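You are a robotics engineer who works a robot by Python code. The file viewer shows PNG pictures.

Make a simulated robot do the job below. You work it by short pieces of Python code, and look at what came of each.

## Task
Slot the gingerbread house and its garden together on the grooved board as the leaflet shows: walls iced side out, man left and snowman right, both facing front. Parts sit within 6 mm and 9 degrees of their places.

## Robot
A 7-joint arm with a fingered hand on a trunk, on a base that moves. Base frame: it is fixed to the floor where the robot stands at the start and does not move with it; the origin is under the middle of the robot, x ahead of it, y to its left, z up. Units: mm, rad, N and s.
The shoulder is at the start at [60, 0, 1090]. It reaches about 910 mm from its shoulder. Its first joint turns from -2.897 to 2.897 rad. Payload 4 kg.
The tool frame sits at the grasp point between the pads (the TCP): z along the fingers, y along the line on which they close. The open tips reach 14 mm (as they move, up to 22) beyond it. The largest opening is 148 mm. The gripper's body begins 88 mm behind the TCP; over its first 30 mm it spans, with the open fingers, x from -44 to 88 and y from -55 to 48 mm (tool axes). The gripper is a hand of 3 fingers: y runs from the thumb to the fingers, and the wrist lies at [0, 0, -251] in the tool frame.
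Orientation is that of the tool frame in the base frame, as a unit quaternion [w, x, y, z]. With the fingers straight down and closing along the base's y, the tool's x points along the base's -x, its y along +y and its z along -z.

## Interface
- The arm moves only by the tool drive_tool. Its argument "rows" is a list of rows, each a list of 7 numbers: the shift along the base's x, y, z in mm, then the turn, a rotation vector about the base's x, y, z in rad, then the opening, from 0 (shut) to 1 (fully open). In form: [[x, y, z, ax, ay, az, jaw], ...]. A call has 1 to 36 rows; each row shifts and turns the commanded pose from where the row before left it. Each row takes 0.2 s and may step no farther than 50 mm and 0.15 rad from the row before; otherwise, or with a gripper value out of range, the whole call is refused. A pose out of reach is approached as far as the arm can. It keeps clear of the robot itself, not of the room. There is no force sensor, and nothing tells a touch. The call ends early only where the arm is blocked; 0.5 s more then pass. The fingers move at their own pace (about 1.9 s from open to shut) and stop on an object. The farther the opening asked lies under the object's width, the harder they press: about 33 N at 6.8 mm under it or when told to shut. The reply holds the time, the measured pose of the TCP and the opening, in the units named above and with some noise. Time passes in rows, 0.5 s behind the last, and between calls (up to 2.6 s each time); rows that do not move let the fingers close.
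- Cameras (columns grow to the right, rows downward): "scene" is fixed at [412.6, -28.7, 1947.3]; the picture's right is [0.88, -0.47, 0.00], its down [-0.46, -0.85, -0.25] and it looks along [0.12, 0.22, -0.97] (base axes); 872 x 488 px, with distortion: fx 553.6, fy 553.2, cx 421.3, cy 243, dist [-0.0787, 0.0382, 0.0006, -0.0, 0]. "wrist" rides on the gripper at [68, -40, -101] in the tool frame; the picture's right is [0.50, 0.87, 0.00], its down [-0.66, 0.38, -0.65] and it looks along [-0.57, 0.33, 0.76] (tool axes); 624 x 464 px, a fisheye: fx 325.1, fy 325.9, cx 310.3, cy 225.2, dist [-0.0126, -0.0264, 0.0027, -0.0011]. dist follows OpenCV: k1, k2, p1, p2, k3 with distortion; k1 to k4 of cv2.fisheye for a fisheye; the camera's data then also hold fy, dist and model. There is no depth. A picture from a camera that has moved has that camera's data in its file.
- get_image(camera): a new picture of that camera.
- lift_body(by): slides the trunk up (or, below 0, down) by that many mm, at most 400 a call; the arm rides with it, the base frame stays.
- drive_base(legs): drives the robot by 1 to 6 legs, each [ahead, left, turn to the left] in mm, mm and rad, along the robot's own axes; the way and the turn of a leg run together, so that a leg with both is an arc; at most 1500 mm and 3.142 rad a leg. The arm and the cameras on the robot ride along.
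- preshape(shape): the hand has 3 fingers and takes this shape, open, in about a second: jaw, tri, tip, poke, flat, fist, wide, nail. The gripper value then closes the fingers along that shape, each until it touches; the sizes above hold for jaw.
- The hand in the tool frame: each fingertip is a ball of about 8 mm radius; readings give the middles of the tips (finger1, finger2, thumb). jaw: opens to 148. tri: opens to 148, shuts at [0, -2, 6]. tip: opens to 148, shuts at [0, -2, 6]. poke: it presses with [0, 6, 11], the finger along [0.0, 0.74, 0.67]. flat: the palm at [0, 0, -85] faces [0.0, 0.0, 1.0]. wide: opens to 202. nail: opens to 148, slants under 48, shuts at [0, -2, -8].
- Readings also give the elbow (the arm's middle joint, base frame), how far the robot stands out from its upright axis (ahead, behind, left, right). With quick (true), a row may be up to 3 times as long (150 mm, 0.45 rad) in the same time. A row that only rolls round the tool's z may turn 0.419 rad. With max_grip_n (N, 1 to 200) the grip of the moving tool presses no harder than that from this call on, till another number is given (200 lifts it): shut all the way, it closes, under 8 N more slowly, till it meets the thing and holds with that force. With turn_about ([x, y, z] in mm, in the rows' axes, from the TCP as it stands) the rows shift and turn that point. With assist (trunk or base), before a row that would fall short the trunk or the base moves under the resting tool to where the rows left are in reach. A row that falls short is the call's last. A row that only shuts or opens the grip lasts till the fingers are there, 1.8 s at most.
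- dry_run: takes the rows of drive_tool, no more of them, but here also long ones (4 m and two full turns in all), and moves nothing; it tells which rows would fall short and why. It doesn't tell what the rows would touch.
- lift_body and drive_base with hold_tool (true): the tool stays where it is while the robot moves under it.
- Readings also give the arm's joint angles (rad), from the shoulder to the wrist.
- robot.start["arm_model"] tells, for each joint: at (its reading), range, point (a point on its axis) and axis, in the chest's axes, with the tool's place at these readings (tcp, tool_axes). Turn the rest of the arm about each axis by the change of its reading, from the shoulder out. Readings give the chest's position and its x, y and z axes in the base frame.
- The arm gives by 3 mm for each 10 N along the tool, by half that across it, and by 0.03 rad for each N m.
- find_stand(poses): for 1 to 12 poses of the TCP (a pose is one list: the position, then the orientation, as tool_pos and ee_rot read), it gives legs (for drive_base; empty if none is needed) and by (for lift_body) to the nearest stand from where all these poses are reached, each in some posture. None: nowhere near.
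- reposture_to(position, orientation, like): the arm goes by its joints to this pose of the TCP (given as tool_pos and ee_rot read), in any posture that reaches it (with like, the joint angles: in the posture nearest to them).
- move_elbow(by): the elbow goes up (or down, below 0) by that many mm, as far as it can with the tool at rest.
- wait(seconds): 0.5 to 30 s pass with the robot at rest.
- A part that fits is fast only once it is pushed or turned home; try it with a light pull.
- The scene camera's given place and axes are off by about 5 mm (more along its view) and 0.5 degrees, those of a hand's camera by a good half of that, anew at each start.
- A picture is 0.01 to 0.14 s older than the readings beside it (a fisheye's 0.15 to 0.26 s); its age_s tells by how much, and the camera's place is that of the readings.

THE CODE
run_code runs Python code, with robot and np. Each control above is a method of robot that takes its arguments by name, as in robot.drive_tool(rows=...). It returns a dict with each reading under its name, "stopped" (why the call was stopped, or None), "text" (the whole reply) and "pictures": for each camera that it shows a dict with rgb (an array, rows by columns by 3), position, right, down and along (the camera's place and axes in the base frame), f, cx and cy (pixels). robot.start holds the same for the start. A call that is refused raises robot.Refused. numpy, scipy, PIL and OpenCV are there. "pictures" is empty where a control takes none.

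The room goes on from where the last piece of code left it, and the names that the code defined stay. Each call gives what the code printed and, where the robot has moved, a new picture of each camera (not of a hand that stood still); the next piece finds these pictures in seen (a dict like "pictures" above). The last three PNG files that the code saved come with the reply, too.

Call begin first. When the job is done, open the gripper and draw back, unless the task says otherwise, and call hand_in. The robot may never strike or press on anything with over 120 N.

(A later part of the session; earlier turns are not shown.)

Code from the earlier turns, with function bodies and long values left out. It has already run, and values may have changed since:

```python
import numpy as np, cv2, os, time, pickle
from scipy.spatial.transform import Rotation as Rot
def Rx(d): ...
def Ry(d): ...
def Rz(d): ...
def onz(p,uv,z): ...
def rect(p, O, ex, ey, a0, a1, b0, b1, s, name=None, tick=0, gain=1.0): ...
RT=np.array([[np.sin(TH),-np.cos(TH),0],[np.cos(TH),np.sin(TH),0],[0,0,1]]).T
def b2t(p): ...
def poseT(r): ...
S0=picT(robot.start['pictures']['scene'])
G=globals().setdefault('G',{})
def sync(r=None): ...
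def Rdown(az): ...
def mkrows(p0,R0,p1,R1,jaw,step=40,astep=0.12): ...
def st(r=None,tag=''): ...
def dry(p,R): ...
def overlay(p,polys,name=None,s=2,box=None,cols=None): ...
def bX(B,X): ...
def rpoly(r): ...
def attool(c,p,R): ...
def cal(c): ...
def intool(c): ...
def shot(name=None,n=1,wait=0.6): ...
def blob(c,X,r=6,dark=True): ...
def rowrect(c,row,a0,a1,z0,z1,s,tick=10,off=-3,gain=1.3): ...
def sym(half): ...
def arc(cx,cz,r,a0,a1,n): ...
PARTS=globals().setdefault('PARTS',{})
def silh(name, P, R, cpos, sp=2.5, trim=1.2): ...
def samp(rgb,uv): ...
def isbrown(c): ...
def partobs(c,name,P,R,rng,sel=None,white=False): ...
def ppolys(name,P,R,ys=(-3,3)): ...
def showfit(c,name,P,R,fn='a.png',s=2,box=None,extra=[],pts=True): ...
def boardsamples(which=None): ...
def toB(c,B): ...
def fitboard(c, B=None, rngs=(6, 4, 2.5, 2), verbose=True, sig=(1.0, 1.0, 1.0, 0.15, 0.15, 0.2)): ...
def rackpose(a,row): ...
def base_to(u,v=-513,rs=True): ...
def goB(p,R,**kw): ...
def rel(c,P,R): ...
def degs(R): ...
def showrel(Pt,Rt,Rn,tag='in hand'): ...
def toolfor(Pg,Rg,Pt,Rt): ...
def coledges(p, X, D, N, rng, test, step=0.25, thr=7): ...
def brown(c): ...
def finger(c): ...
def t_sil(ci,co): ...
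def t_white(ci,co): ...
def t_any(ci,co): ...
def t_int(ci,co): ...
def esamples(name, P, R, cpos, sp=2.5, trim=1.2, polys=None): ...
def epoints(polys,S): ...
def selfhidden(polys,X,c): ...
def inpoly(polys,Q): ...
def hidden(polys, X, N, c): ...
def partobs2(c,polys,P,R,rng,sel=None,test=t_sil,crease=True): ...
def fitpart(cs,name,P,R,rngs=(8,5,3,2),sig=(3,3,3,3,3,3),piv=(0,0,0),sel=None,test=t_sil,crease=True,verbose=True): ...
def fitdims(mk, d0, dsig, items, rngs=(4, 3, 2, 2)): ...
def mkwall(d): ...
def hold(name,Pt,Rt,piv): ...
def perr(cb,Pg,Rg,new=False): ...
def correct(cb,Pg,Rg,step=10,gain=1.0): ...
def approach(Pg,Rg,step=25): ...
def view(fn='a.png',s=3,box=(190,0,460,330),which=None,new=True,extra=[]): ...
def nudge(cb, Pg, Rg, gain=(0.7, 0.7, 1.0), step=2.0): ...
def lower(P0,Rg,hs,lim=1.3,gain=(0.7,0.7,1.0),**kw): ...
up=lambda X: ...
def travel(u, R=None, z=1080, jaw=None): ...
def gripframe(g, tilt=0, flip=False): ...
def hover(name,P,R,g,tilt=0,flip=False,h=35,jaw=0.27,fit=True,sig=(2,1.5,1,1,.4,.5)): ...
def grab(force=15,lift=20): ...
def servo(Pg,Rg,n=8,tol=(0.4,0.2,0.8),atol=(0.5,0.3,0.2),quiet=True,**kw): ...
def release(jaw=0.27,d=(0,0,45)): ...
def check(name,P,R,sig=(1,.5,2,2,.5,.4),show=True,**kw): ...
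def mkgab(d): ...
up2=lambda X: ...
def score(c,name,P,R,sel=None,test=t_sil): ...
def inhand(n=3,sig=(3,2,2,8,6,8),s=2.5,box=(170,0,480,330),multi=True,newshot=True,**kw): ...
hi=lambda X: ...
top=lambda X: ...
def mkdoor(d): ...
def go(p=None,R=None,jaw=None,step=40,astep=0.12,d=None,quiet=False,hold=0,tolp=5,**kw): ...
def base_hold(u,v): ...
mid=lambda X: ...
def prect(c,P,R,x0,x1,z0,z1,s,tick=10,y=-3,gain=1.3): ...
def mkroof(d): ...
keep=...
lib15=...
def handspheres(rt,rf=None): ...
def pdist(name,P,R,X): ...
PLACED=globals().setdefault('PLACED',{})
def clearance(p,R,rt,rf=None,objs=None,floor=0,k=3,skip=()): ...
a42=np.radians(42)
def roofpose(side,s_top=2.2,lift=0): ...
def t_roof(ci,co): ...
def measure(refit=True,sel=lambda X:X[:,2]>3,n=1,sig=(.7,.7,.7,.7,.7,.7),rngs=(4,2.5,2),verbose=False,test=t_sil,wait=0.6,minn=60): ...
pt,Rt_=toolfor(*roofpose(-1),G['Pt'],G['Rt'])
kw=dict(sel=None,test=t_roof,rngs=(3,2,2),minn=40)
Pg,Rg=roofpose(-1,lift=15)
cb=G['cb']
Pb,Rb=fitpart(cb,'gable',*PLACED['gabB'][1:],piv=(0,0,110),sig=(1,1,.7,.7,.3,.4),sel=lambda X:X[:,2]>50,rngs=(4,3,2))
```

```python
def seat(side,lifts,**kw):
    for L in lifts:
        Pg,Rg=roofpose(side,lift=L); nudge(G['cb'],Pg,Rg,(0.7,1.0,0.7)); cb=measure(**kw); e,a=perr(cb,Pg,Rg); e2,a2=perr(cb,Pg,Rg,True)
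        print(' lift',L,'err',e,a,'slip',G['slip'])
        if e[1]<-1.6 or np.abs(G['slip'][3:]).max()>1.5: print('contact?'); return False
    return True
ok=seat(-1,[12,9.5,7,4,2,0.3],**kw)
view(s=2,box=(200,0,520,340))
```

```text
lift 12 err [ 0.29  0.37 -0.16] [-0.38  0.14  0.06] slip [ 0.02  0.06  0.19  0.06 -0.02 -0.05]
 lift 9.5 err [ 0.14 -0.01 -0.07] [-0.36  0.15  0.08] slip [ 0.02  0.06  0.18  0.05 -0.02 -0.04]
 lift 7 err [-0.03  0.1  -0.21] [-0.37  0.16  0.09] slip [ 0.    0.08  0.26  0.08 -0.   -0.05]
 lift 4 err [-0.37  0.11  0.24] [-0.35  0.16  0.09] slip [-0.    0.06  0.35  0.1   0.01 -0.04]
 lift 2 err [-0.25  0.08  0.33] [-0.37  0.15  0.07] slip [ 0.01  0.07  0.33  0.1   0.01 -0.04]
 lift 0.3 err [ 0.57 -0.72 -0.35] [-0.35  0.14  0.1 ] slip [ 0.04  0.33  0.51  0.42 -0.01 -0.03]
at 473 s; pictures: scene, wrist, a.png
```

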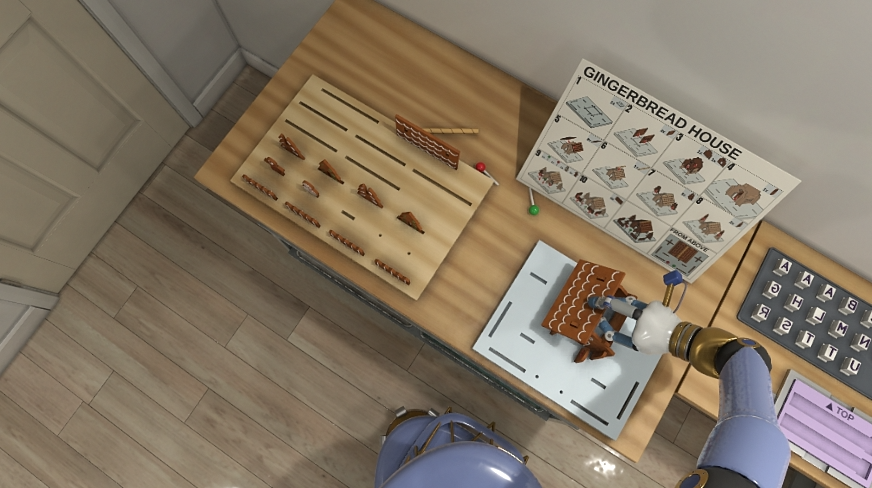

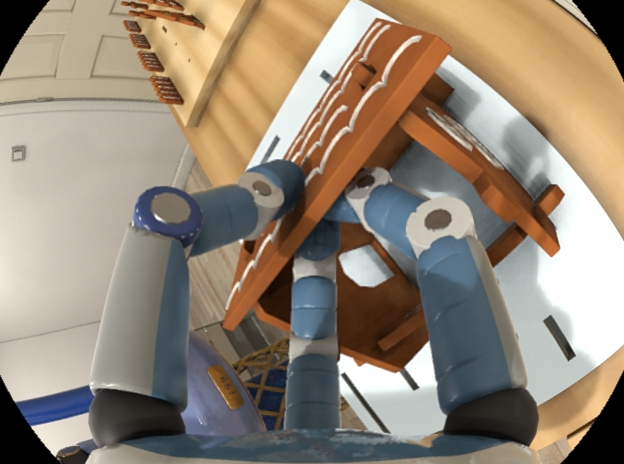

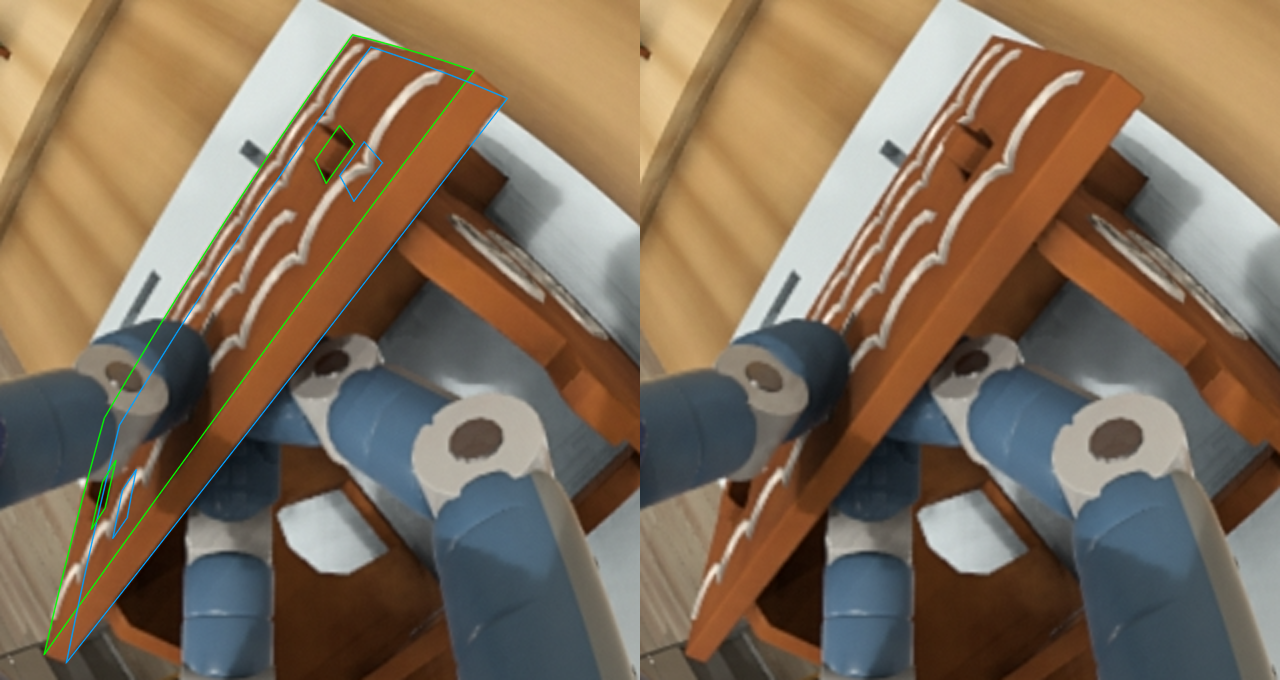

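```python
go(jaw=0.115,quiet=True); go(d=G['R'][:,1]*0.7,quiet=True); c=shot(); print(c['w'],c['tips'].tolist())
go(d=-G['R'][:,2]*16,step=3,quiet=True); go(d=-G['R'][:,2]*30,step=8,quiet=True)
c=shot(None,2); cb=fitboard(c); G['cb']=cb
Pg,Rg=roofpose(-1,2.8); P1,R1=fitpart(cb,'roof',Pg,Rg,piv=(0,0,62),sig=(1,1,1,1,1,1),test=t_roof,rngs=(4,3,2)); PLACED['roofL']=('roof',Pg,Rg)
showfit(cb,'roof',P1,R1,s=2,box=(200,0,520,340));
```

```text
14.0 [[9.0, 5.7, 4.0], [-7.9, 6.2, 5.7], [-0.3, -13.2, 5.1]]
board n 259 in 259 med 0.09 x [-0.53 -0.47  0.52  0.13  0.   -0.03] sd [0.19 0.13 0.11]
fit roof n 76 in 71 med 0.10 x [ 0.45 -0.06  0.34 -0.02  0.06  0.01] sd [0.08 0.18 0.69 0.38 0.2  0.06]
at 478 s; pictures: scene, wrist, a.png
```

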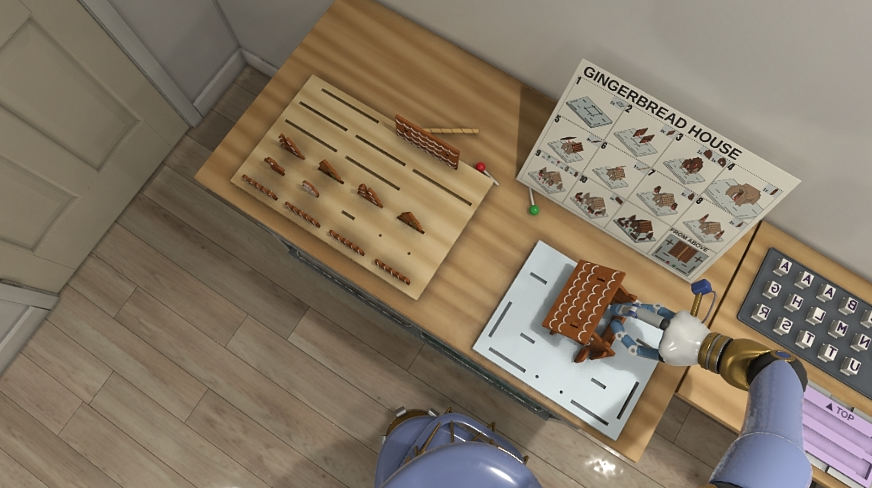

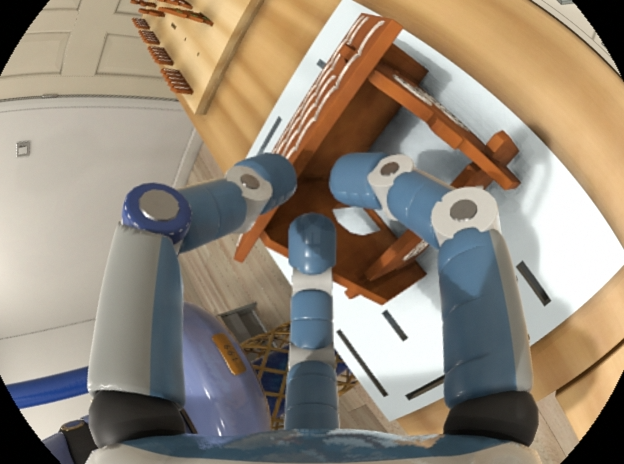

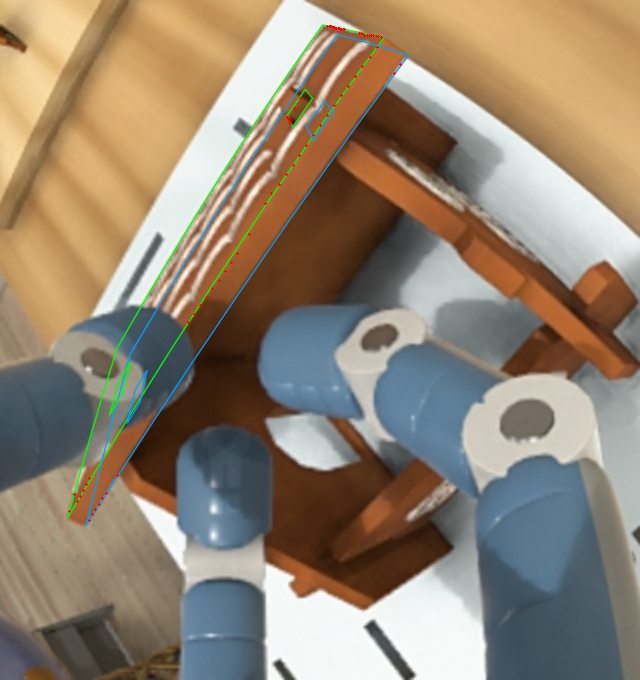

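```python
RACK={}
Pr,Rr=rackpose(27,5); Pg,Rg=roofpose(1)
for flip in (True,False):
  for t in (-55,-65,-75):
    for gz in (60,70):
        p,Rtp=gripframe((-64,gz),t,flip)
        print(flip,t,gz,'house',clearance(Pg+Rg@p,Rg@Rtp,12,7,k=2),clearance(Pg+Rg@p,Rg@Rtp,18,k=2),'rack',clearance(Pr+Rr@p,Rr@Rtp,23,objs={},floor=860))
go(d=[0,0,70],quiet=True); go([130,-20,1100],Rdown(0),jaw=0.27,quiet=True); print(G['r']['joint angles'])
```

```text
True -55 60 house [(-1.3, 'gabF', 'f12'), (13.8, 'roofL', 'f11')] [(-2.1, 'gabF', 'f12'), (15.1, 'wallR', 'th2')] rack [(23.1, 'floor', 'f22')]
True -55 70 house [(0.0, 'gabF', 'f12'), (10.9, 'roofL', 'th1')] [(2.2, 'gabF', 'th2'), (11.3, 'roofL', 'th1')] rack [(33.1, 'floor', 'f22')]
True -65 60 house [(-0.5, 'gabF', 'f12'), (14.7, 'roofL', 'f11')] [(-0.4, 'gabF', 'f12'), (15.3, 'wallR', 'th2')] rack [(16.6, 'floor', 'f20')]
True -65 70 house [(1.1, 'gabF', 'f12'), (11.4, 'roofL', 'f11')] [(2.1, 'gabF', 'th2'), (14.0, 'roofL', 'f12')] rack [(26.6, 'floor', 'f20')]
True -75 60 house [(0.5, 'gabF', 'f12'), (15.3, 'wallR', 'th2')] [(1.7, 'gabF', 'f12'), (15.3, 'wallR', 'f22')] rack [(5.9, 'floor', 'f20')]
True -75 70 house [(2.0, 'gabF', 'th2'), (12.2, 'roofL', 'f11')] [(2.0, 'gabF', 'th2'), (14.2, 'roofL', 'f12')] rack [(15.9, 'floor', 'f20')]
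False -55 60 house [(-8.4, 'roofL', 'f21'), (-1.3, 'gabF', 'f22')] [(-11.2, 'roofL', 'f21'), (-6.8, 'gabF', 'f22')] rack [(23.1, 'floor', 'f12')]
False -55 70 house [(-12.4, 'roofL', 'f21'), (-1.3, 'gabF', 'f22')] [(-11.0, 'roofL', 'f21'), (-6.8, 'gabF', 'f22')] rack [(33.1, 'floor', 'f12')]
False -65 60 house [(-1.5, 'roofL', 'f21'), (-0.5, 'gabF', 'f22')] [(-7.7, 'roofL', 'f21'), (-4.5, 'gabF', 'f22')] rack [(9.7, 'floor', 'cam')]
False -65 70 house [(-5.9, 'roofL', 'f21'), (-0.5, 'gabF', 'f22')] [(-11.9, 'roofL', 'f21'), (-4.5, 'gabF', 'f22')] rack [(19.7, 'floor', 'cam')]
False -75 60 house [(0.5, 'gabF', 'f22'), (5.4, 'roofL', 'f21')] [(-2.0, 'gabF', 'f22'), (-0.8, 'roofL', 'f21')] rack [(-13.2, 'floor', 'cam')]
False -75 70 house [(-1.5, 'roofL', 'f21'), (0.5, 'gabF', 'f22')] [(-7.1, 'roofL', 'f21'), (-2.0, 'gabF', 'f22')] rack [(-3.2, 'floor', 'cam')]
[-0.037, 0.267, -0.094, 1.71, 0.028, 1.164, 1.511]
at 481 s; pictures: scene, wrist
```

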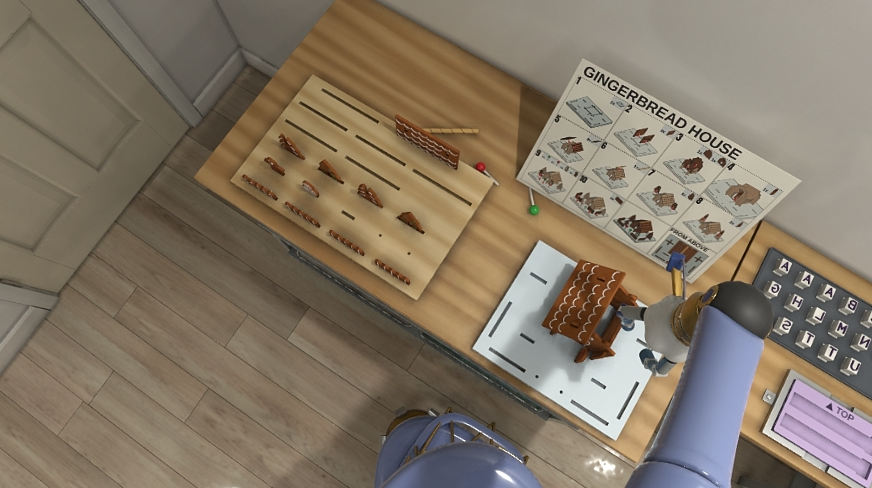

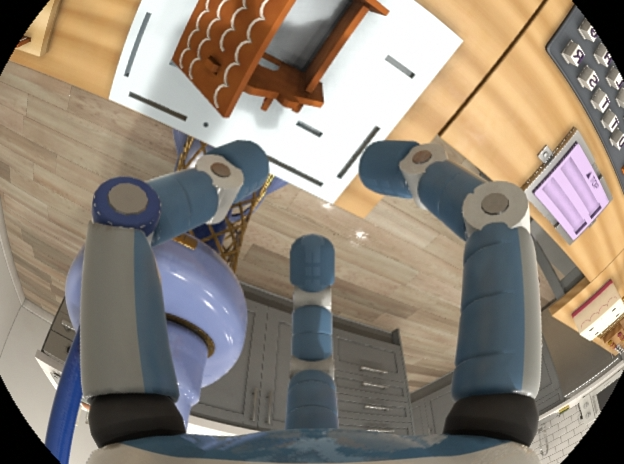

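```python
print(onz(S0,[(0,295),(100,208),(195,125),(243,60)],0))
travel(-560,Rdown(0),z=1080)
g=(-66,70); p,Rtp=gripframe(g,-70,True); pw=Pr+Rr@p; Rw=Rr@Rtp
go([-480,60,1080],Rdown(-45),quiet=True); print(G['r']['joint angles'])
print(pw); print(dry(pw+[-25,0,100],Rw)); print(dry(pw,Rw))
```

```text
[[-1593.37  -833.11    -0.  ]
 [-1492.67  -374.17     0.  ]
 [-1395.08    90.26     0.  ]
 [-1410.68   421.72    -0.  ]]
base (array([-556.61, -512.56]), np.float64(-0.14996933027568887)) [-552.77  -56.54 1078.3 ]
[-0.016, 0.532, -0.243, 1.381, 0.127, 1.244, 2.119]
[-442.08  145.54  919.71]
every row is in reach
fingertips at the last pose, as now bent (base frame): [[596.0, 460.0, 1042.0], [587.0, 475.0, 995.0], [628.0, 488.0, 1018.0]]
every row is in reach
fingertips at the last pose, as now bent (base frame): [[608.0, 438.0, 942.0], [600.0, 453.0, 895.0], [641.0, 466.0, 918.0]]
at 490 s; pictures: scene, wrist
```

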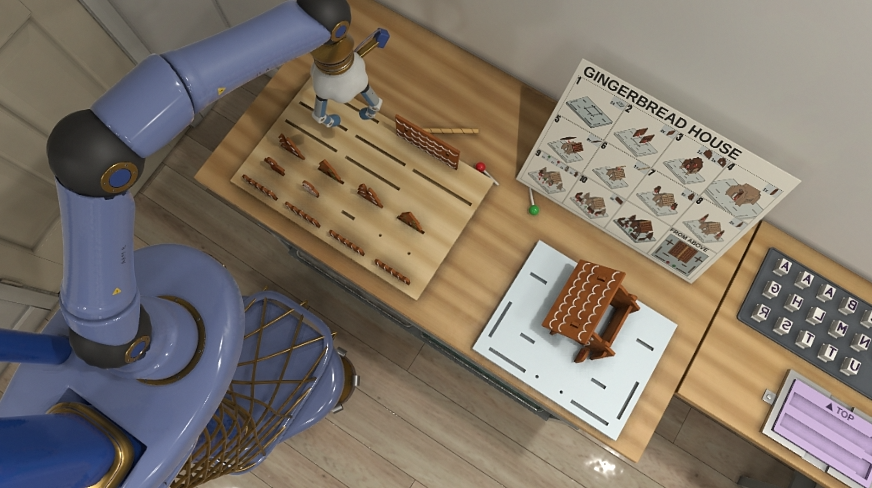

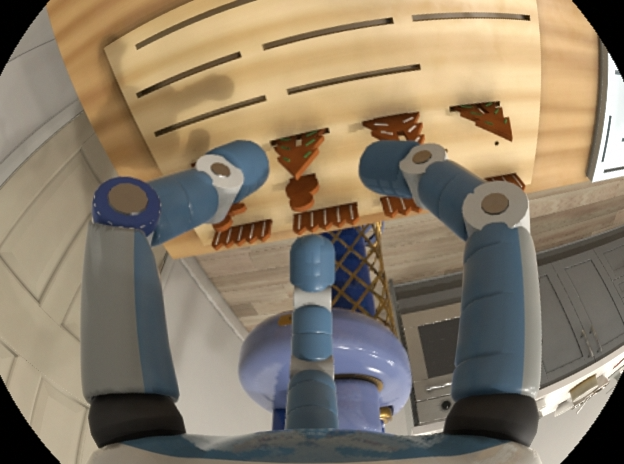

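```python
go(pw+[-40,0,110],Rw,jaw=0.2,quiet=True); go(pw-Rw[:,2]*35,step=25); print(G['r']['joint angles'],G['r']['elbow'])
c=shot(None,2); G['c']=c
P1,R1=fitpart(c,'roof',Pr,Rr,piv=(-60,0,50),sig=(1,1.5,1,1,.3,.4),sel=up,rngs=(5,3,2),test=t_roof); print(P1-Pr)
showfit(c,'roof',P1,R1,s=2.5,box=(200,0,450,340));
```

```text
p [-476.51  145.11  932.2 ] err [-1.54 -0.69  0.52] rot [ 0.07 -0.14  0.12] w 29.0 
[-0.628, 1.99, -2.103, 0.885, 1.014, 1.515, 3.012] [198.7, 537.6, 1006.7]
fit roof n 201 in 199 med 0.13 x [ 0.63 -2.11 -1.75  0.24 -0.08  0.15] sd [0.6  0.21 0.4  0.09 0.15 0.06]
[ 0.68 -1.75 -1.67]
at 495 s; pictures: scene, wrist, a.png
```

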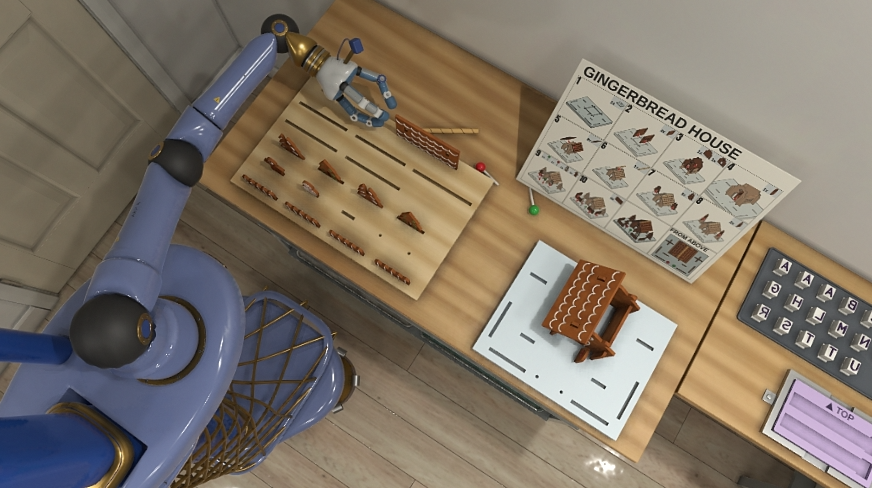

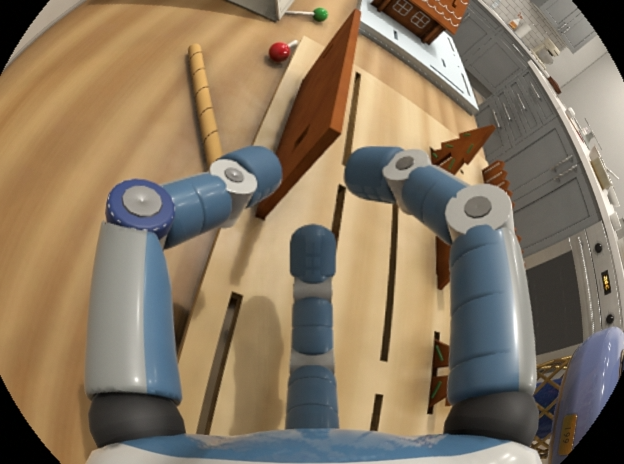

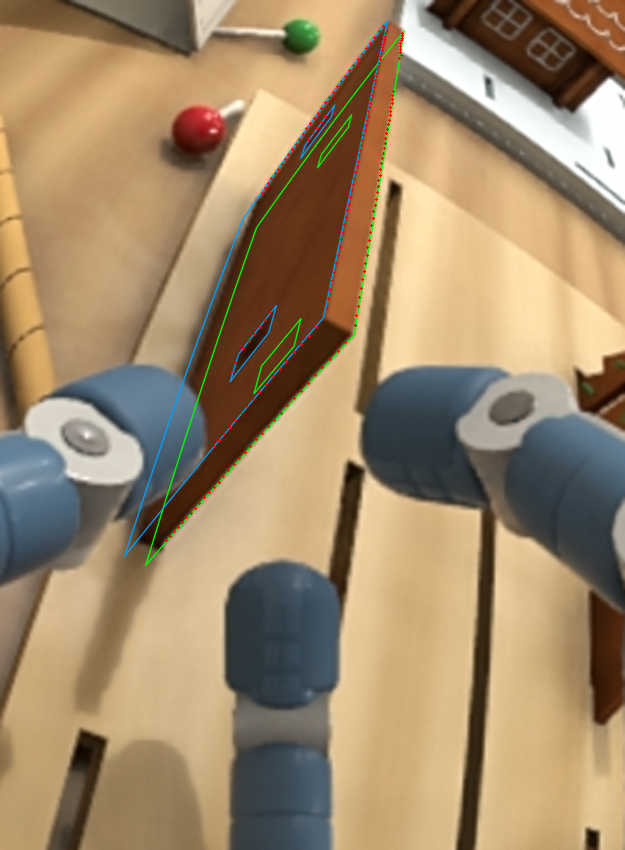

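```python
def elb(): return b2t(G['r']['elbow'])
print(elb())
D=P1+R1@p-c['P']; print(D)
go(d=[0,D[1],0],quiet=True)
for i in range(4):
    go(d=[D[0]/4,0,D[2]/4],step=5,quiet=True); print(elb(),G['r']['joint angles'])
    if elb()[2]<975: break
c=shot(None,2); G['c']=c
P1,R1=fitpart(c,'roof',Pr,Rr,piv=(-60,0,50),sig=(1,1.5,1,1,.3,.4),sel=up,rngs=(5,3,2),test=t_roof); print((c['P']-P1)@R1,p,degs(R1.T@c['R']@Rtp.T))
```

```text
[-718.02 -175.55 1006.7 ]
[ 35.64  -0.67 -13.34]
[-714.37 -180.27 1006.7 ] [-0.625, 1.997, -2.093, 0.902, 1.016, 1.494, 3.005]
[-711.85 -176.64 1001.8 ] [-0.618, 2.004, -2.084, 0.915, 1.016, 1.475, 3.002]
[-709.79 -176.66 1001.1 ] [-0.616, 2.0, -2.046, 0.923, 0.99, 1.443, 3.007]
[-709.77 -179.66  999.1 ] [-0.609, 2.007, -2.039, 0.935, 0.991, 1.424, 3.004]
fit roof n 165 in 164 med 0.10 x [ 0.69 -1.37 -1.33  0.23  0.11 -0.02] sd [0.41 0.23 0.36 0.1  0.15 0.07]
[-69.85  -3.28  71.22] [-70.7   -3.5   71.71] [-0.24 -0.09 -0.13]
at 499 s; pictures: scene, wrist
```

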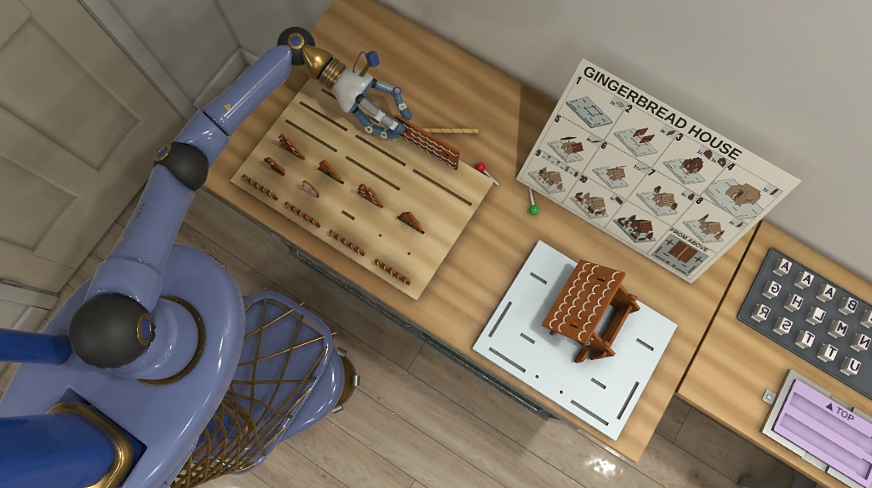

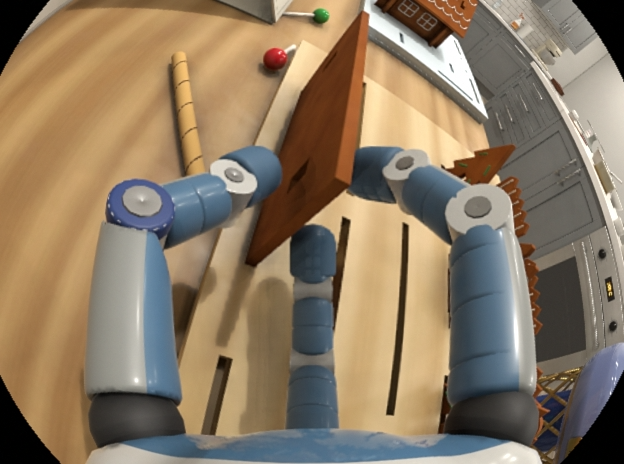

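```python
go(d=[-1,0,0],quiet=True)
go(jaw=0,max_grip_n=35,quiet=True); c=shot(); print(c['w'],c['tips'].tolist())
hold('roof',-Rtp.T@p,Rtp.T,(g[0],0,g[1])); G['Rn']=Rtp.T
def track(n=1,wait=0.6,sel=None,rngs=(7,4,2,2),upd=True,sig=(1.5,1.5,1.5,4,4,4),test=None):
    c=shot(None,n,wait); G['c']=c
    Pt,Rt=fitpart(intool(c),G['name'],G['Pt'],G['Rt'],piv=G['piv'],sig=sig,rngs=rngs,sel=sel,test=test or t_sil,verbose=False)
    print('t',G['r']['clock'],'n',len(G['obs'][0][0]),'grip pt',Pt+Rt@G['piv'],'turn',degs(G['Rn'].T@Rt),c['w'],c['tips'].tolist())
    if upd: G['Pt'],G['Rt']=Pt,Rt
track(sel=up)
go(d=[0,0,7],step=3.5,quiet=True); track(sel=up); track(sel=up,wait=2)
showfit(intool(G['c']),'roof',G['Pt'],G['Rt'],s=2.5,box=(200,0,450,340));
```

```text
5.5 [[3.9, 4.1, 4.8], [-6.7, 5.0, 4.6], [0.1, -11.2, 5.6]]
t 502.2 n 186 grip pt [-0.1  -2.23  4.25] turn [ 0.86 -0.4   0.17] 5.5 [[3.9, 4.1, 4.8], [-6.7, 5.0, 4.6], [0.1, -11.2, 5.6]]
t 503.8 n 175 grip pt [-1.34 -1.77  5.28] turn [ 0.47 -1.02  0.32] 5.5 [[3.9, 4.1, 4.8], [-5.3, 5.3, 3.9], [0.8, -9.9, 4.9]]
t 505.8 n 187 grip pt [-1.39 -1.65  5.59] turn [ 0.4  -1.05  0.35] 5.5 [[3.9, 4.1, 4.8], [-5.3, 5.3, 3.9], [0.8, -9.9, 4.9]]
at 506 s; pictures: scene, wrist, a.png
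```

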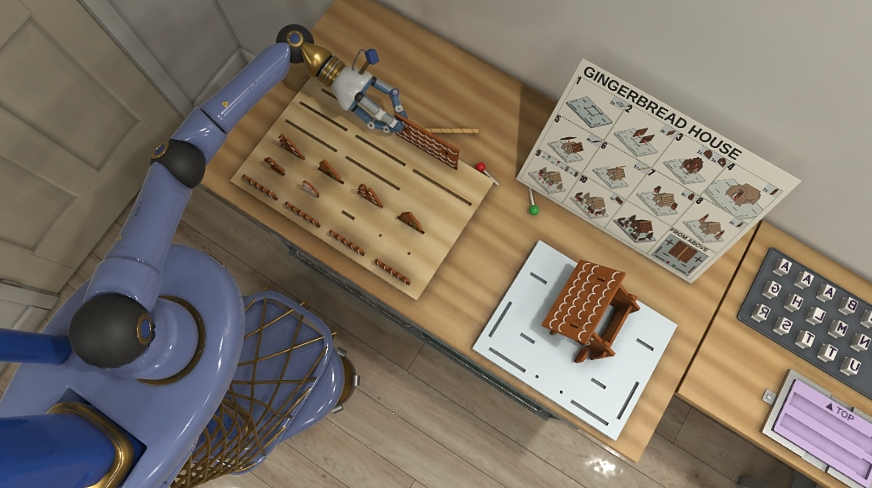

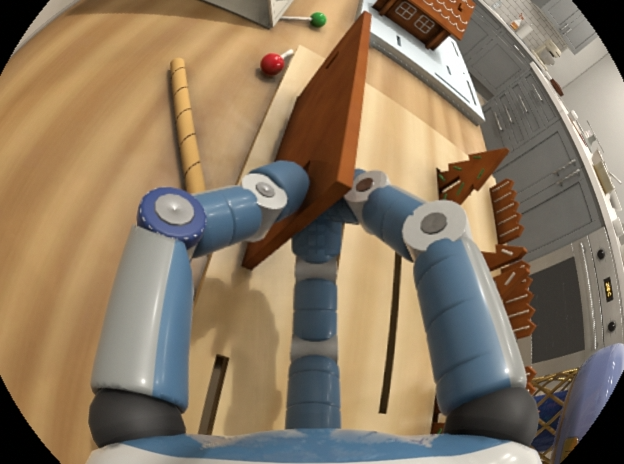

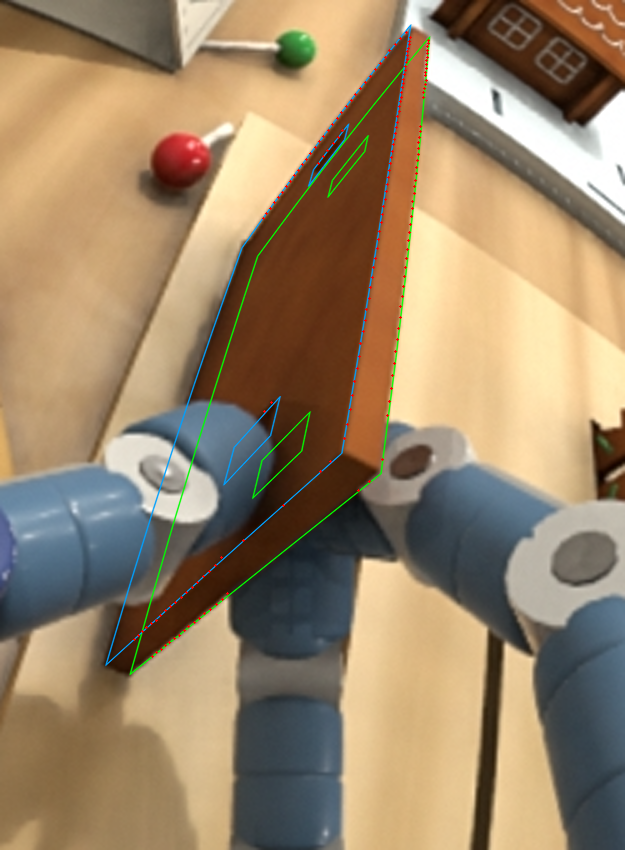

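```python
go(d=[0,0,15],step=5,quiet=True); go(d=[0,0,140],step=20,quiet=True); track(); print(elb(),G['r']['joint angles'])
Pg,Rg=roofpose(1); pt,Rt_=toolfor(Pg,Rg,G['Pt'],G['Rt']); print(pt,Rt_)
RB=Rz(G['B'][3])
print(dry([-520,140,1100],RB@Rt_))
print(dry([-520,140,1100],Rz(90)@G['R']))
```

```text
t 509.2 n 194 grip pt [-0.42 -2.55  3.54] turn [0.51 2.44 0.18] 5.6 [[3.9, 4.1, 4.8], [-5.3, 5.3, 3.9], [0.8, -9.9, 4.9]]
[-731.36 -166.25 1084.5 ] [-0.642, 1.749, -2.04, 1.028, 0.82, 1.426, 2.768]
[ 25.04 -24.26 106.3 ] [[-0.71  0.66  0.23]
 [ 0.3  -0.    0.95]
 [ 0.63  0.75 -0.2 ]]
every row is in reach
fingertips at the last pose, as now bent (base frame): [[576.0, 524.0, 1105.0], [576.0, 517.0, 1100.0], [571.0, 529.0, 1092.0]]
every row is in reach
fingertips at the last pose, as now bent (base frame): [[578.0, 521.0, 1102.0], [574.0, 519.0, 1094.0], [569.0, 533.0, 1098.0]]
at 509 s; pictures: scene, wrist
```

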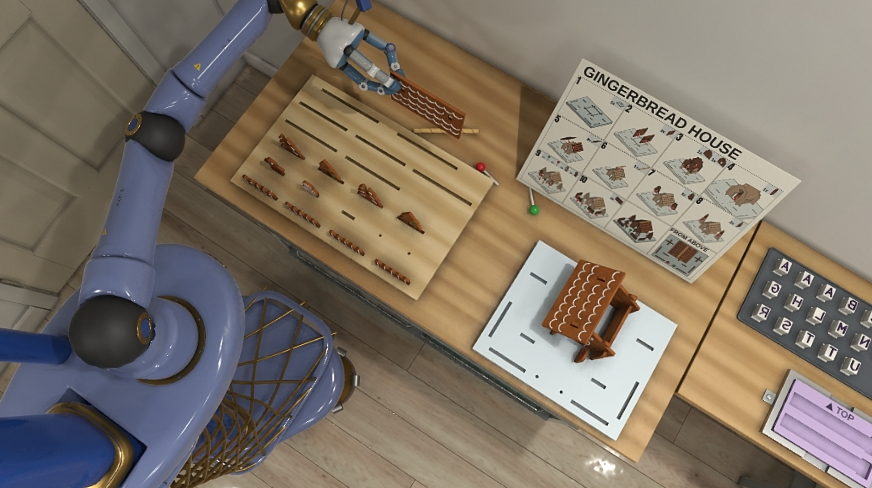

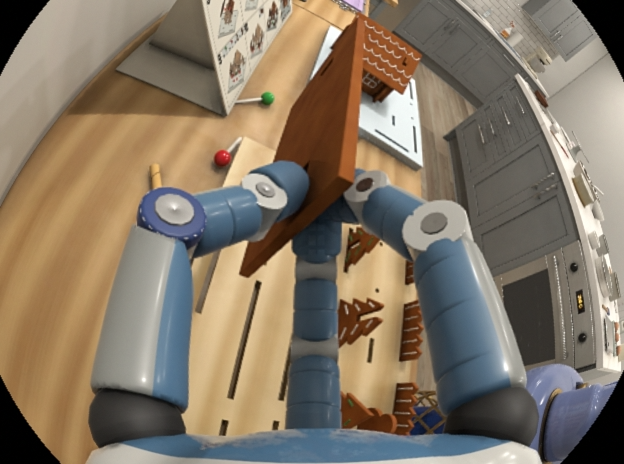

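```python
go([-490,140,1100],Rz(40)@G['R'],step=25,astep=0.08,quiet=True); print(elb(),G['r']['joint angles']); track()
r=robot.move_elbow(by=250); G['r']=r; print(elb(),r['joint angles'],r['stopped']); st(r)
print(dry([-520,140,1100],RB@Rt_))
```

```text
[-841.57 -272.59 1099.2 ] [-1.117, 1.693, -1.829, 1.831, 1.319, 0.653, 1.88]
t 512.1 n 210 grip pt [-0.34 -2.37  4.01] turn [0.64 6.44 0.64] 5.5 [[3.9, 4.1, 4.8], [-5.3, 5.3, 3.9], [0.8, -9.9, 4.9]]
[-820.08 -286.18 1263.1 ] [-1.133, 1.136, -1.37, 1.829, -0.134, 0.283, 2.979] None
 p [-490.66  138.42 1100.5 ] err [-0.66 -1.58  0.5 ] rot [ 0.03 -0.26 -0.39] w 5.5 
every row is in reach
fingertips at the last pose, as now bent (base frame): [[576.0, 524.0, 1105.0], [576.0, 517.0, 1100.0], [572.0, 529.0, 1092.0]]
at 514 s; pictures: scene, wrist
```

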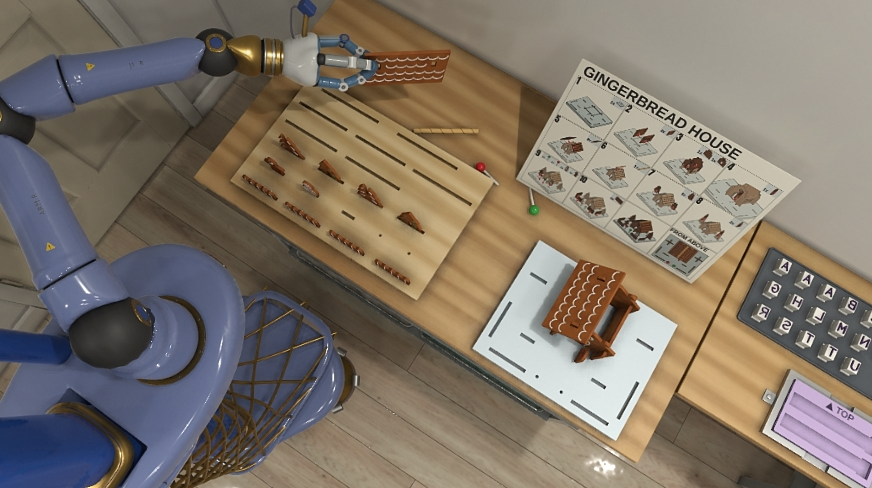

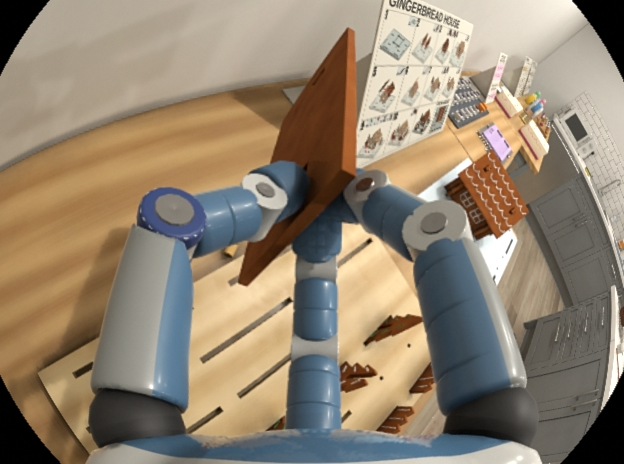

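```python
Rh=Rdown(-50)
print(dry([-520,80,1170],Rh))
go([-520,80,1170],Rh,astep=0.14,quiet=True); print(elb(),G['r']['joint angles'])
R0=G['Rt']@Ry(5); G['Pt']=G['Pt']+G['Rt']@G['piv']-R0@G['piv']; G['Rt']=R0
track(rngs=(14,9,5,3,2)); track(wait=2)
showfit(intool(G['c']),'roof',G['Pt'],G['Rt'],s=2,box=(200,0,450,340));
```

```text
every row is in reach
fingertips at the last pose, as now bent (base frame): [[520.0, 486.0, 1165.0], [511.0, 490.0, 1166.0], [521.0, 502.0, 1165.0]]
[-604.68 -233.15 1383.5 ] [-0.321, 0.642, -0.74, 1.049, 0.41, 1.585, 2.135]
t 516.7 n 218 grip pt [-0.39 -2.35  4.11] turn [0.29 6.38 0.54] 5.5 [[3.9, 4.1, 4.8], [-5.3, 5.3, 3.9], [0.8, -9.9, 4.9]]
t 518.7 n 220 grip pt [-0.41 -2.33  4.15] turn [0.29 6.37 0.55] 5.5 [[3.9, 4.1, 4.8], [-5.3, 5.3, 3.9], [0.8, -9.9, 4.9]]
at 519 s; pictures: scene, wrist, a.png
```

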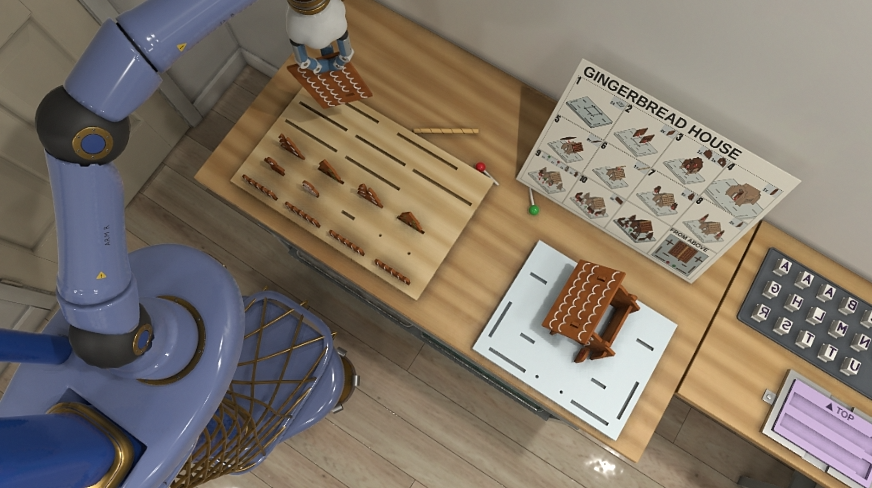

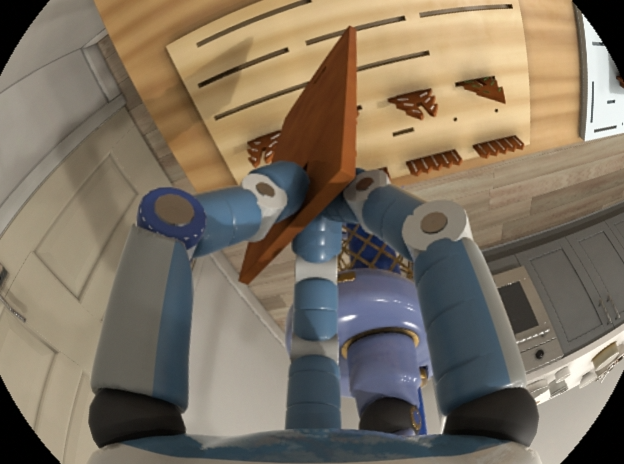

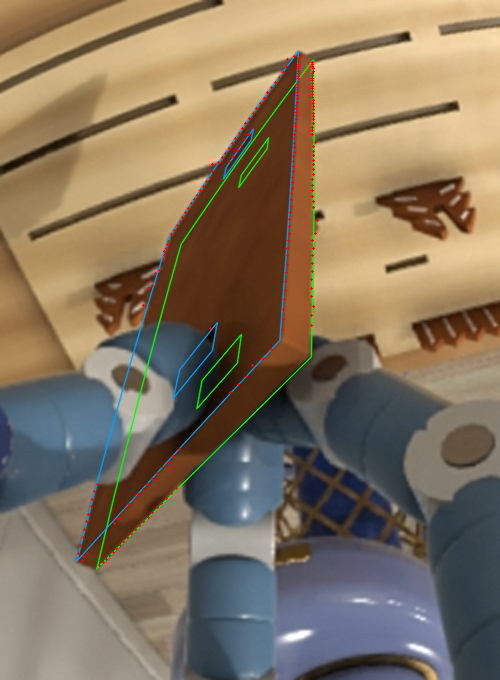

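```python
go([-540,20,1170],Rdown(36),astep=0.1,step=25,quiet=True)
base_to(80,-700); track(); print(elb(),G['r']['joint angles'])
Pg,Rg=roofpose(1); pt,Rt_=toolfor(Pg,Rg,G['Pt'],G['Rt']); print(pt,clearance(pt,Rt_,12,7),clearance(pt,Rt_,18))
pw=bX(G['B'],pt); print(dry(pw+[30,0,110],RB@Rt_))
rows=[]
pa,Ra=G['p'],G['R']
for pb,Rb in ((pw+[30,0,110],RB@Rt_),(pw+[30,0,33],RB@Rt_),(pw,RB@Rt_)):
    rows+=mkrows(pa,Ra,pb,Rb,0,step=40,astep=0.07); pa,Ra=pb,Rb
print(len(rows),robot.dry_run(rows=rows)['text'])
```

```text
base (array([  81.88, -697.47]), np.float64(0.2511011263158877)) [  98.08 -164.63 1169.5 ]
t 528.8 n 213 grip pt [-0.52 -2.45  4.09] turn [0.1  6.25 0.53] 5.5 [[3.9, 4.1, 4.8], [-5.3, 5.3, 3.9], [0.8, -9.9, 4.9]]
[  49.83 -488.46 1432.4 ] [-0.304, 0.365, -0.468, 1.388, 0.161, 1.426, 0.78]
[ 24.96 -24.87 106.21] [(2.9, 'gabF', 'th2'), (11.2, 'roofL', 'f11'), (24.1, 'wallR', 'f22')] [(2.9, 'gabF', 'th2'), (13.0, 'roofL', 'f12'), (21.2, 'wallR', 'f22')]
every row is in reach
fingertips at the last pose, as now bent (base frame): [[732.0, -145.0, 1082.0], [733.0, -152.0, 1076.0], [728.0, -139.0, 1068.0]]
25 every row is in reach
fingertips at the last pose, as now bent (base frame): [[719.0, -120.0, 971.0], [719.0, -127.0, 966.0], [714.0, -114.0, 958.0]]
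at 529 s; pictures: scene, wrist
```

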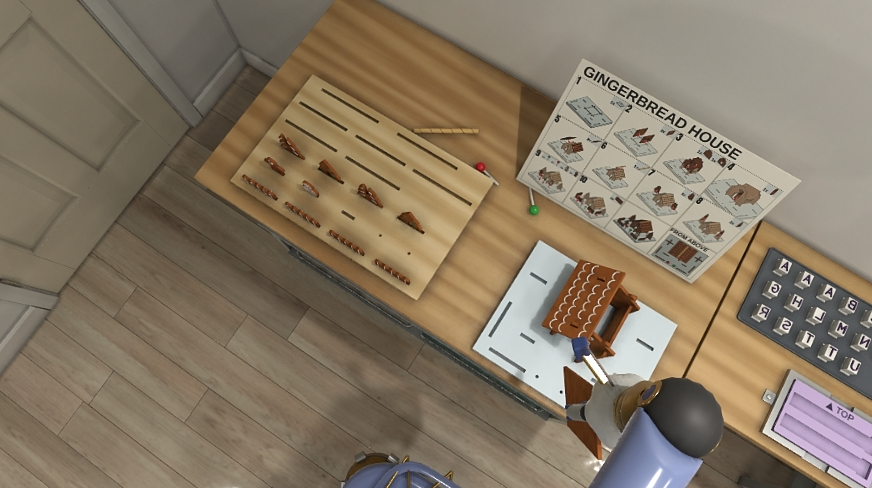

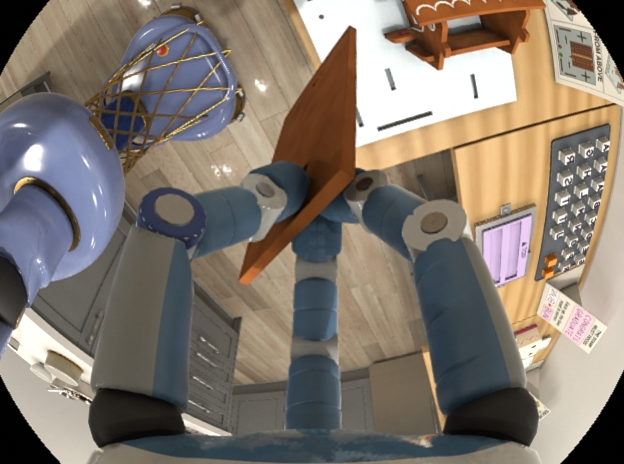

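```python
lib16 = r'''
def smooth(p,R=None,n=12):
    R=G['R'] if R is None else R; p=np.asarray(p,float)
    d=RT@(p-G['p']); w=RT@Rot.from_matrix(R@G['R'].T).as_rotvec()
    f=np.diff((1-np.cos(np.linspace(0,np.pi,n+1)))/2)
    rows=[[*map(float,d*k),*map(float,w*k),float(G['jaw'])] for k in f]
    r=robot.drive_tool(rows=rows); G['r']=r; pm,Rm=poseT(r)
    if r['stopped'] or 'short' in r['text'] or np.linalg.norm(pm-p)>5 or np.linalg.norm(degs(Rm@R.T))>2:
        print('STOPPED',r['text']); sync(); raise RuntimeError('smooth')
    G['p'],G['R']=p,R.copy()
def elb(): return b2t(G['r']['elbow'])
def track(n=1,wait=0.6,sel=None,rngs=(7,4,2,2),upd=True,sig=(1.5,1.5,1.5,4,4,4),test=None):
    c=shot(None,n,wait); G['c']=c
    Pt,Rt=fitpart(intool(c),G['name'],G['Pt'],G['Rt'],piv=G['piv'],sig=sig,rngs=rngs,sel=sel,test=test or t_sil,verbose=False)
    print('t',G['r']['clock'],'n',len(G['obs'][0][0]),'grip pt',Pt+Rt@G['piv'],'turn',degs(G['Rn'].T@Rt),c['w'])
    if upd: G['Pt'],G['Rt']=Pt,Rt
def prect(c,P,R,x0,x1,z0,z1,s,tick=10,y=-3,gain=1.3): return rect(c,P+R@[0,y,0],R[:,0],R[:,2],x0,x1,z1,z0,s,tick=tick,gain=gain)
'''
open('lib16.py','w').write(lib16); exec(lib16)
smooth([pw[0]+30,pw[1],1165],RB@Rt_,n=32); print(elb(),G['r']['joint angles']); track(rngs=(12,7,4,2,2))
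Pg,Rg=roofpose(1,lift=40); pt,Rt_=toolfor(Pg,Rg,G['Pt'],G['Rt'])
smooth(bX(G['B'],pt)+[0,0,15],RB@Rt_,n=14); print(elb(),G['r']['joint angles']); track()
cb=measure(sel=None,verbose=True,minn=30); print(perr(cb,Pg,Rg))
view(s=2,box=(200,0,450,340))
```

```text
[ -12.48 -510.68 1431.6 ] [-0.84, 0.412, -0.983, 2.264, 0.068, -0.75, 1.023]
t 536.6 n 222 grip pt [-0.47 -2.24  4.83] turn [ 0.68 10.64  2.31] 5.5
[ -70.73 -386.28 1300.8 ] [-0.611, 0.948, -0.71, 2.26, 0.234, -1.271, 1.251]
t 540.3 n 232 grip pt [-0.27 -2.31  4.74] turn [ 0.77 12.21  2.55] 5.5
board n 67 in 67 med 0.08 x [ 0.41 -0.62  0.75  0.04 -0.13 -0.22] sd [0.76 0.32 0.33]
fit roof n 232 in 213 med 0.16 x [-0.01  0.01  0.02 -0.    0.01 -0.  ] sd [0.22 0.13 0.18 0.06 0.07 0.04]
(array([-3.83, -9.75, 10.08]), array([0.04, 1.63, 0.21]))
at 541 s; pictures: scene, wrist, a.png
```

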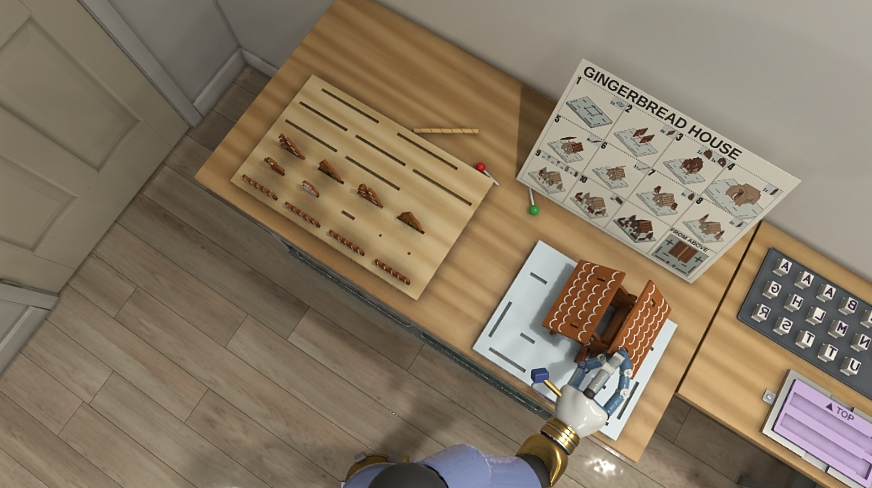

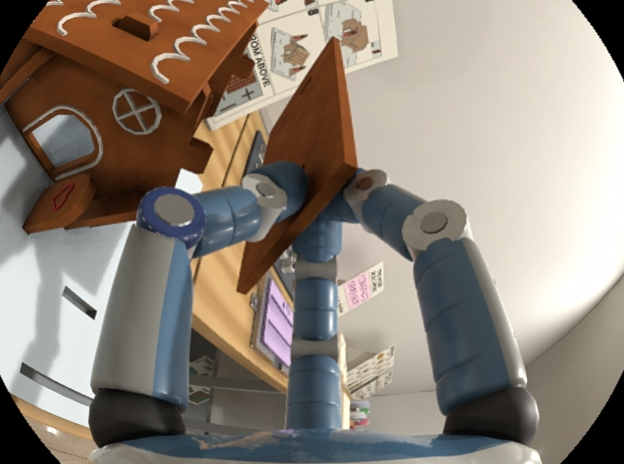

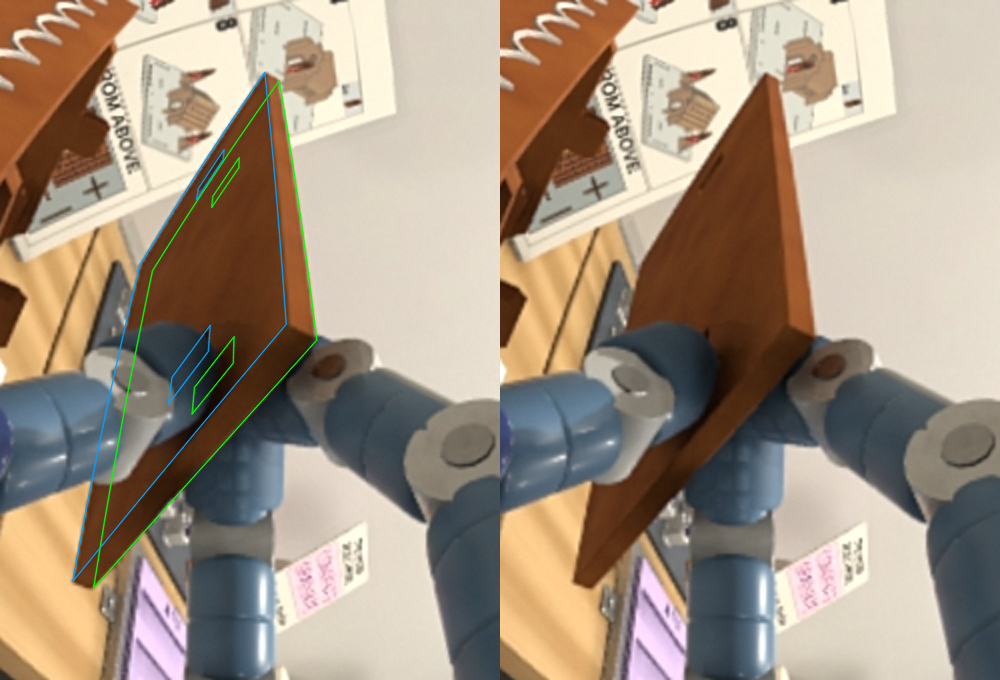

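```python
def smoothto(cb,Pg,Rg,n=8,rot=True):
    pt,Rt_=toolfor(np.asarray(Pg,float),Rg,G['Pt'],G['Rt']); RB=Rz(G['B'][3]); dR=RB@Rt_@cb['R'].T@RB.T
    smooth(G['p']+RB@(pt-cb['P']),dR@G['R'],n=n)
kw=dict(sel=None,rngs=(5,3,2),minn=25,sig=(1,1,1,2,2,2))
def mupd():
    cb=measure(**kw); G['Pt'],G['Rt']=G['Pt2'],G['Rt2']; return cb
pt,Rt_=toolfor(*roofpose(1),G['Pt'],G['Rt']); print(clearance(pt,Rt_,12,7,k=5))
for L,n in ((22,14),(16,6),(16,4)):
    Pg,Rg=roofpose(1,lift=L); smoothto(cb,Pg,Rg,n); cb=mupd(); P_,R_=cb['P']+cb['R']@G['Pt'],cb['R']@G['Rt']
    print(L,'hole-line err',(P_+R_@[0,0,62]-Pg-Rg@[0,0,62])@Rg,degs(Rg.T@R_),'slip',G['slip'][3:],cb['nin'],cb['bx'][:3])
a=overlay(cb,ppolys('roof',P_,R_)+ppolys(*PLACED['gabF'],ys=(-3,))+ppolys(*PLACED['gabB'],ys=(3,))+ppolys(*PLACED['roofL'],ys=(-3,)),'a.png',2.5,(60,0,420,320))
```

```text
[(3.3, 'gabF', 'th2'), (11.8, 'roofL', 'f11'), (23.6, 'wallR', 'f22'), (27.5, 'door', 'th1'), (41.9, 'wallL', 'th1')]
22 hole-line err [ 0.35 -0.7  -0.2 ] [0.26 0.35 0.03] slip [0.11 0.4  0.09] 38 [-0.28  0.27  0.51]
16 hole-line err [ 0.37 -1.03 -0.21] [ 0.08  0.32 -0.02] slip [ 0.13 -0.02  0.11] 36 [ 0.03 -0.15  0.26]
16 hole-line err [-0.09  0.55 -0.69] [ 0.14 -0.25  0.2 ] slip [ 0.18 -0.08  0.22] 39 [-0.06 -0.37 -0.48]
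at 548 s; pictures: scene, wrist, a.png
```

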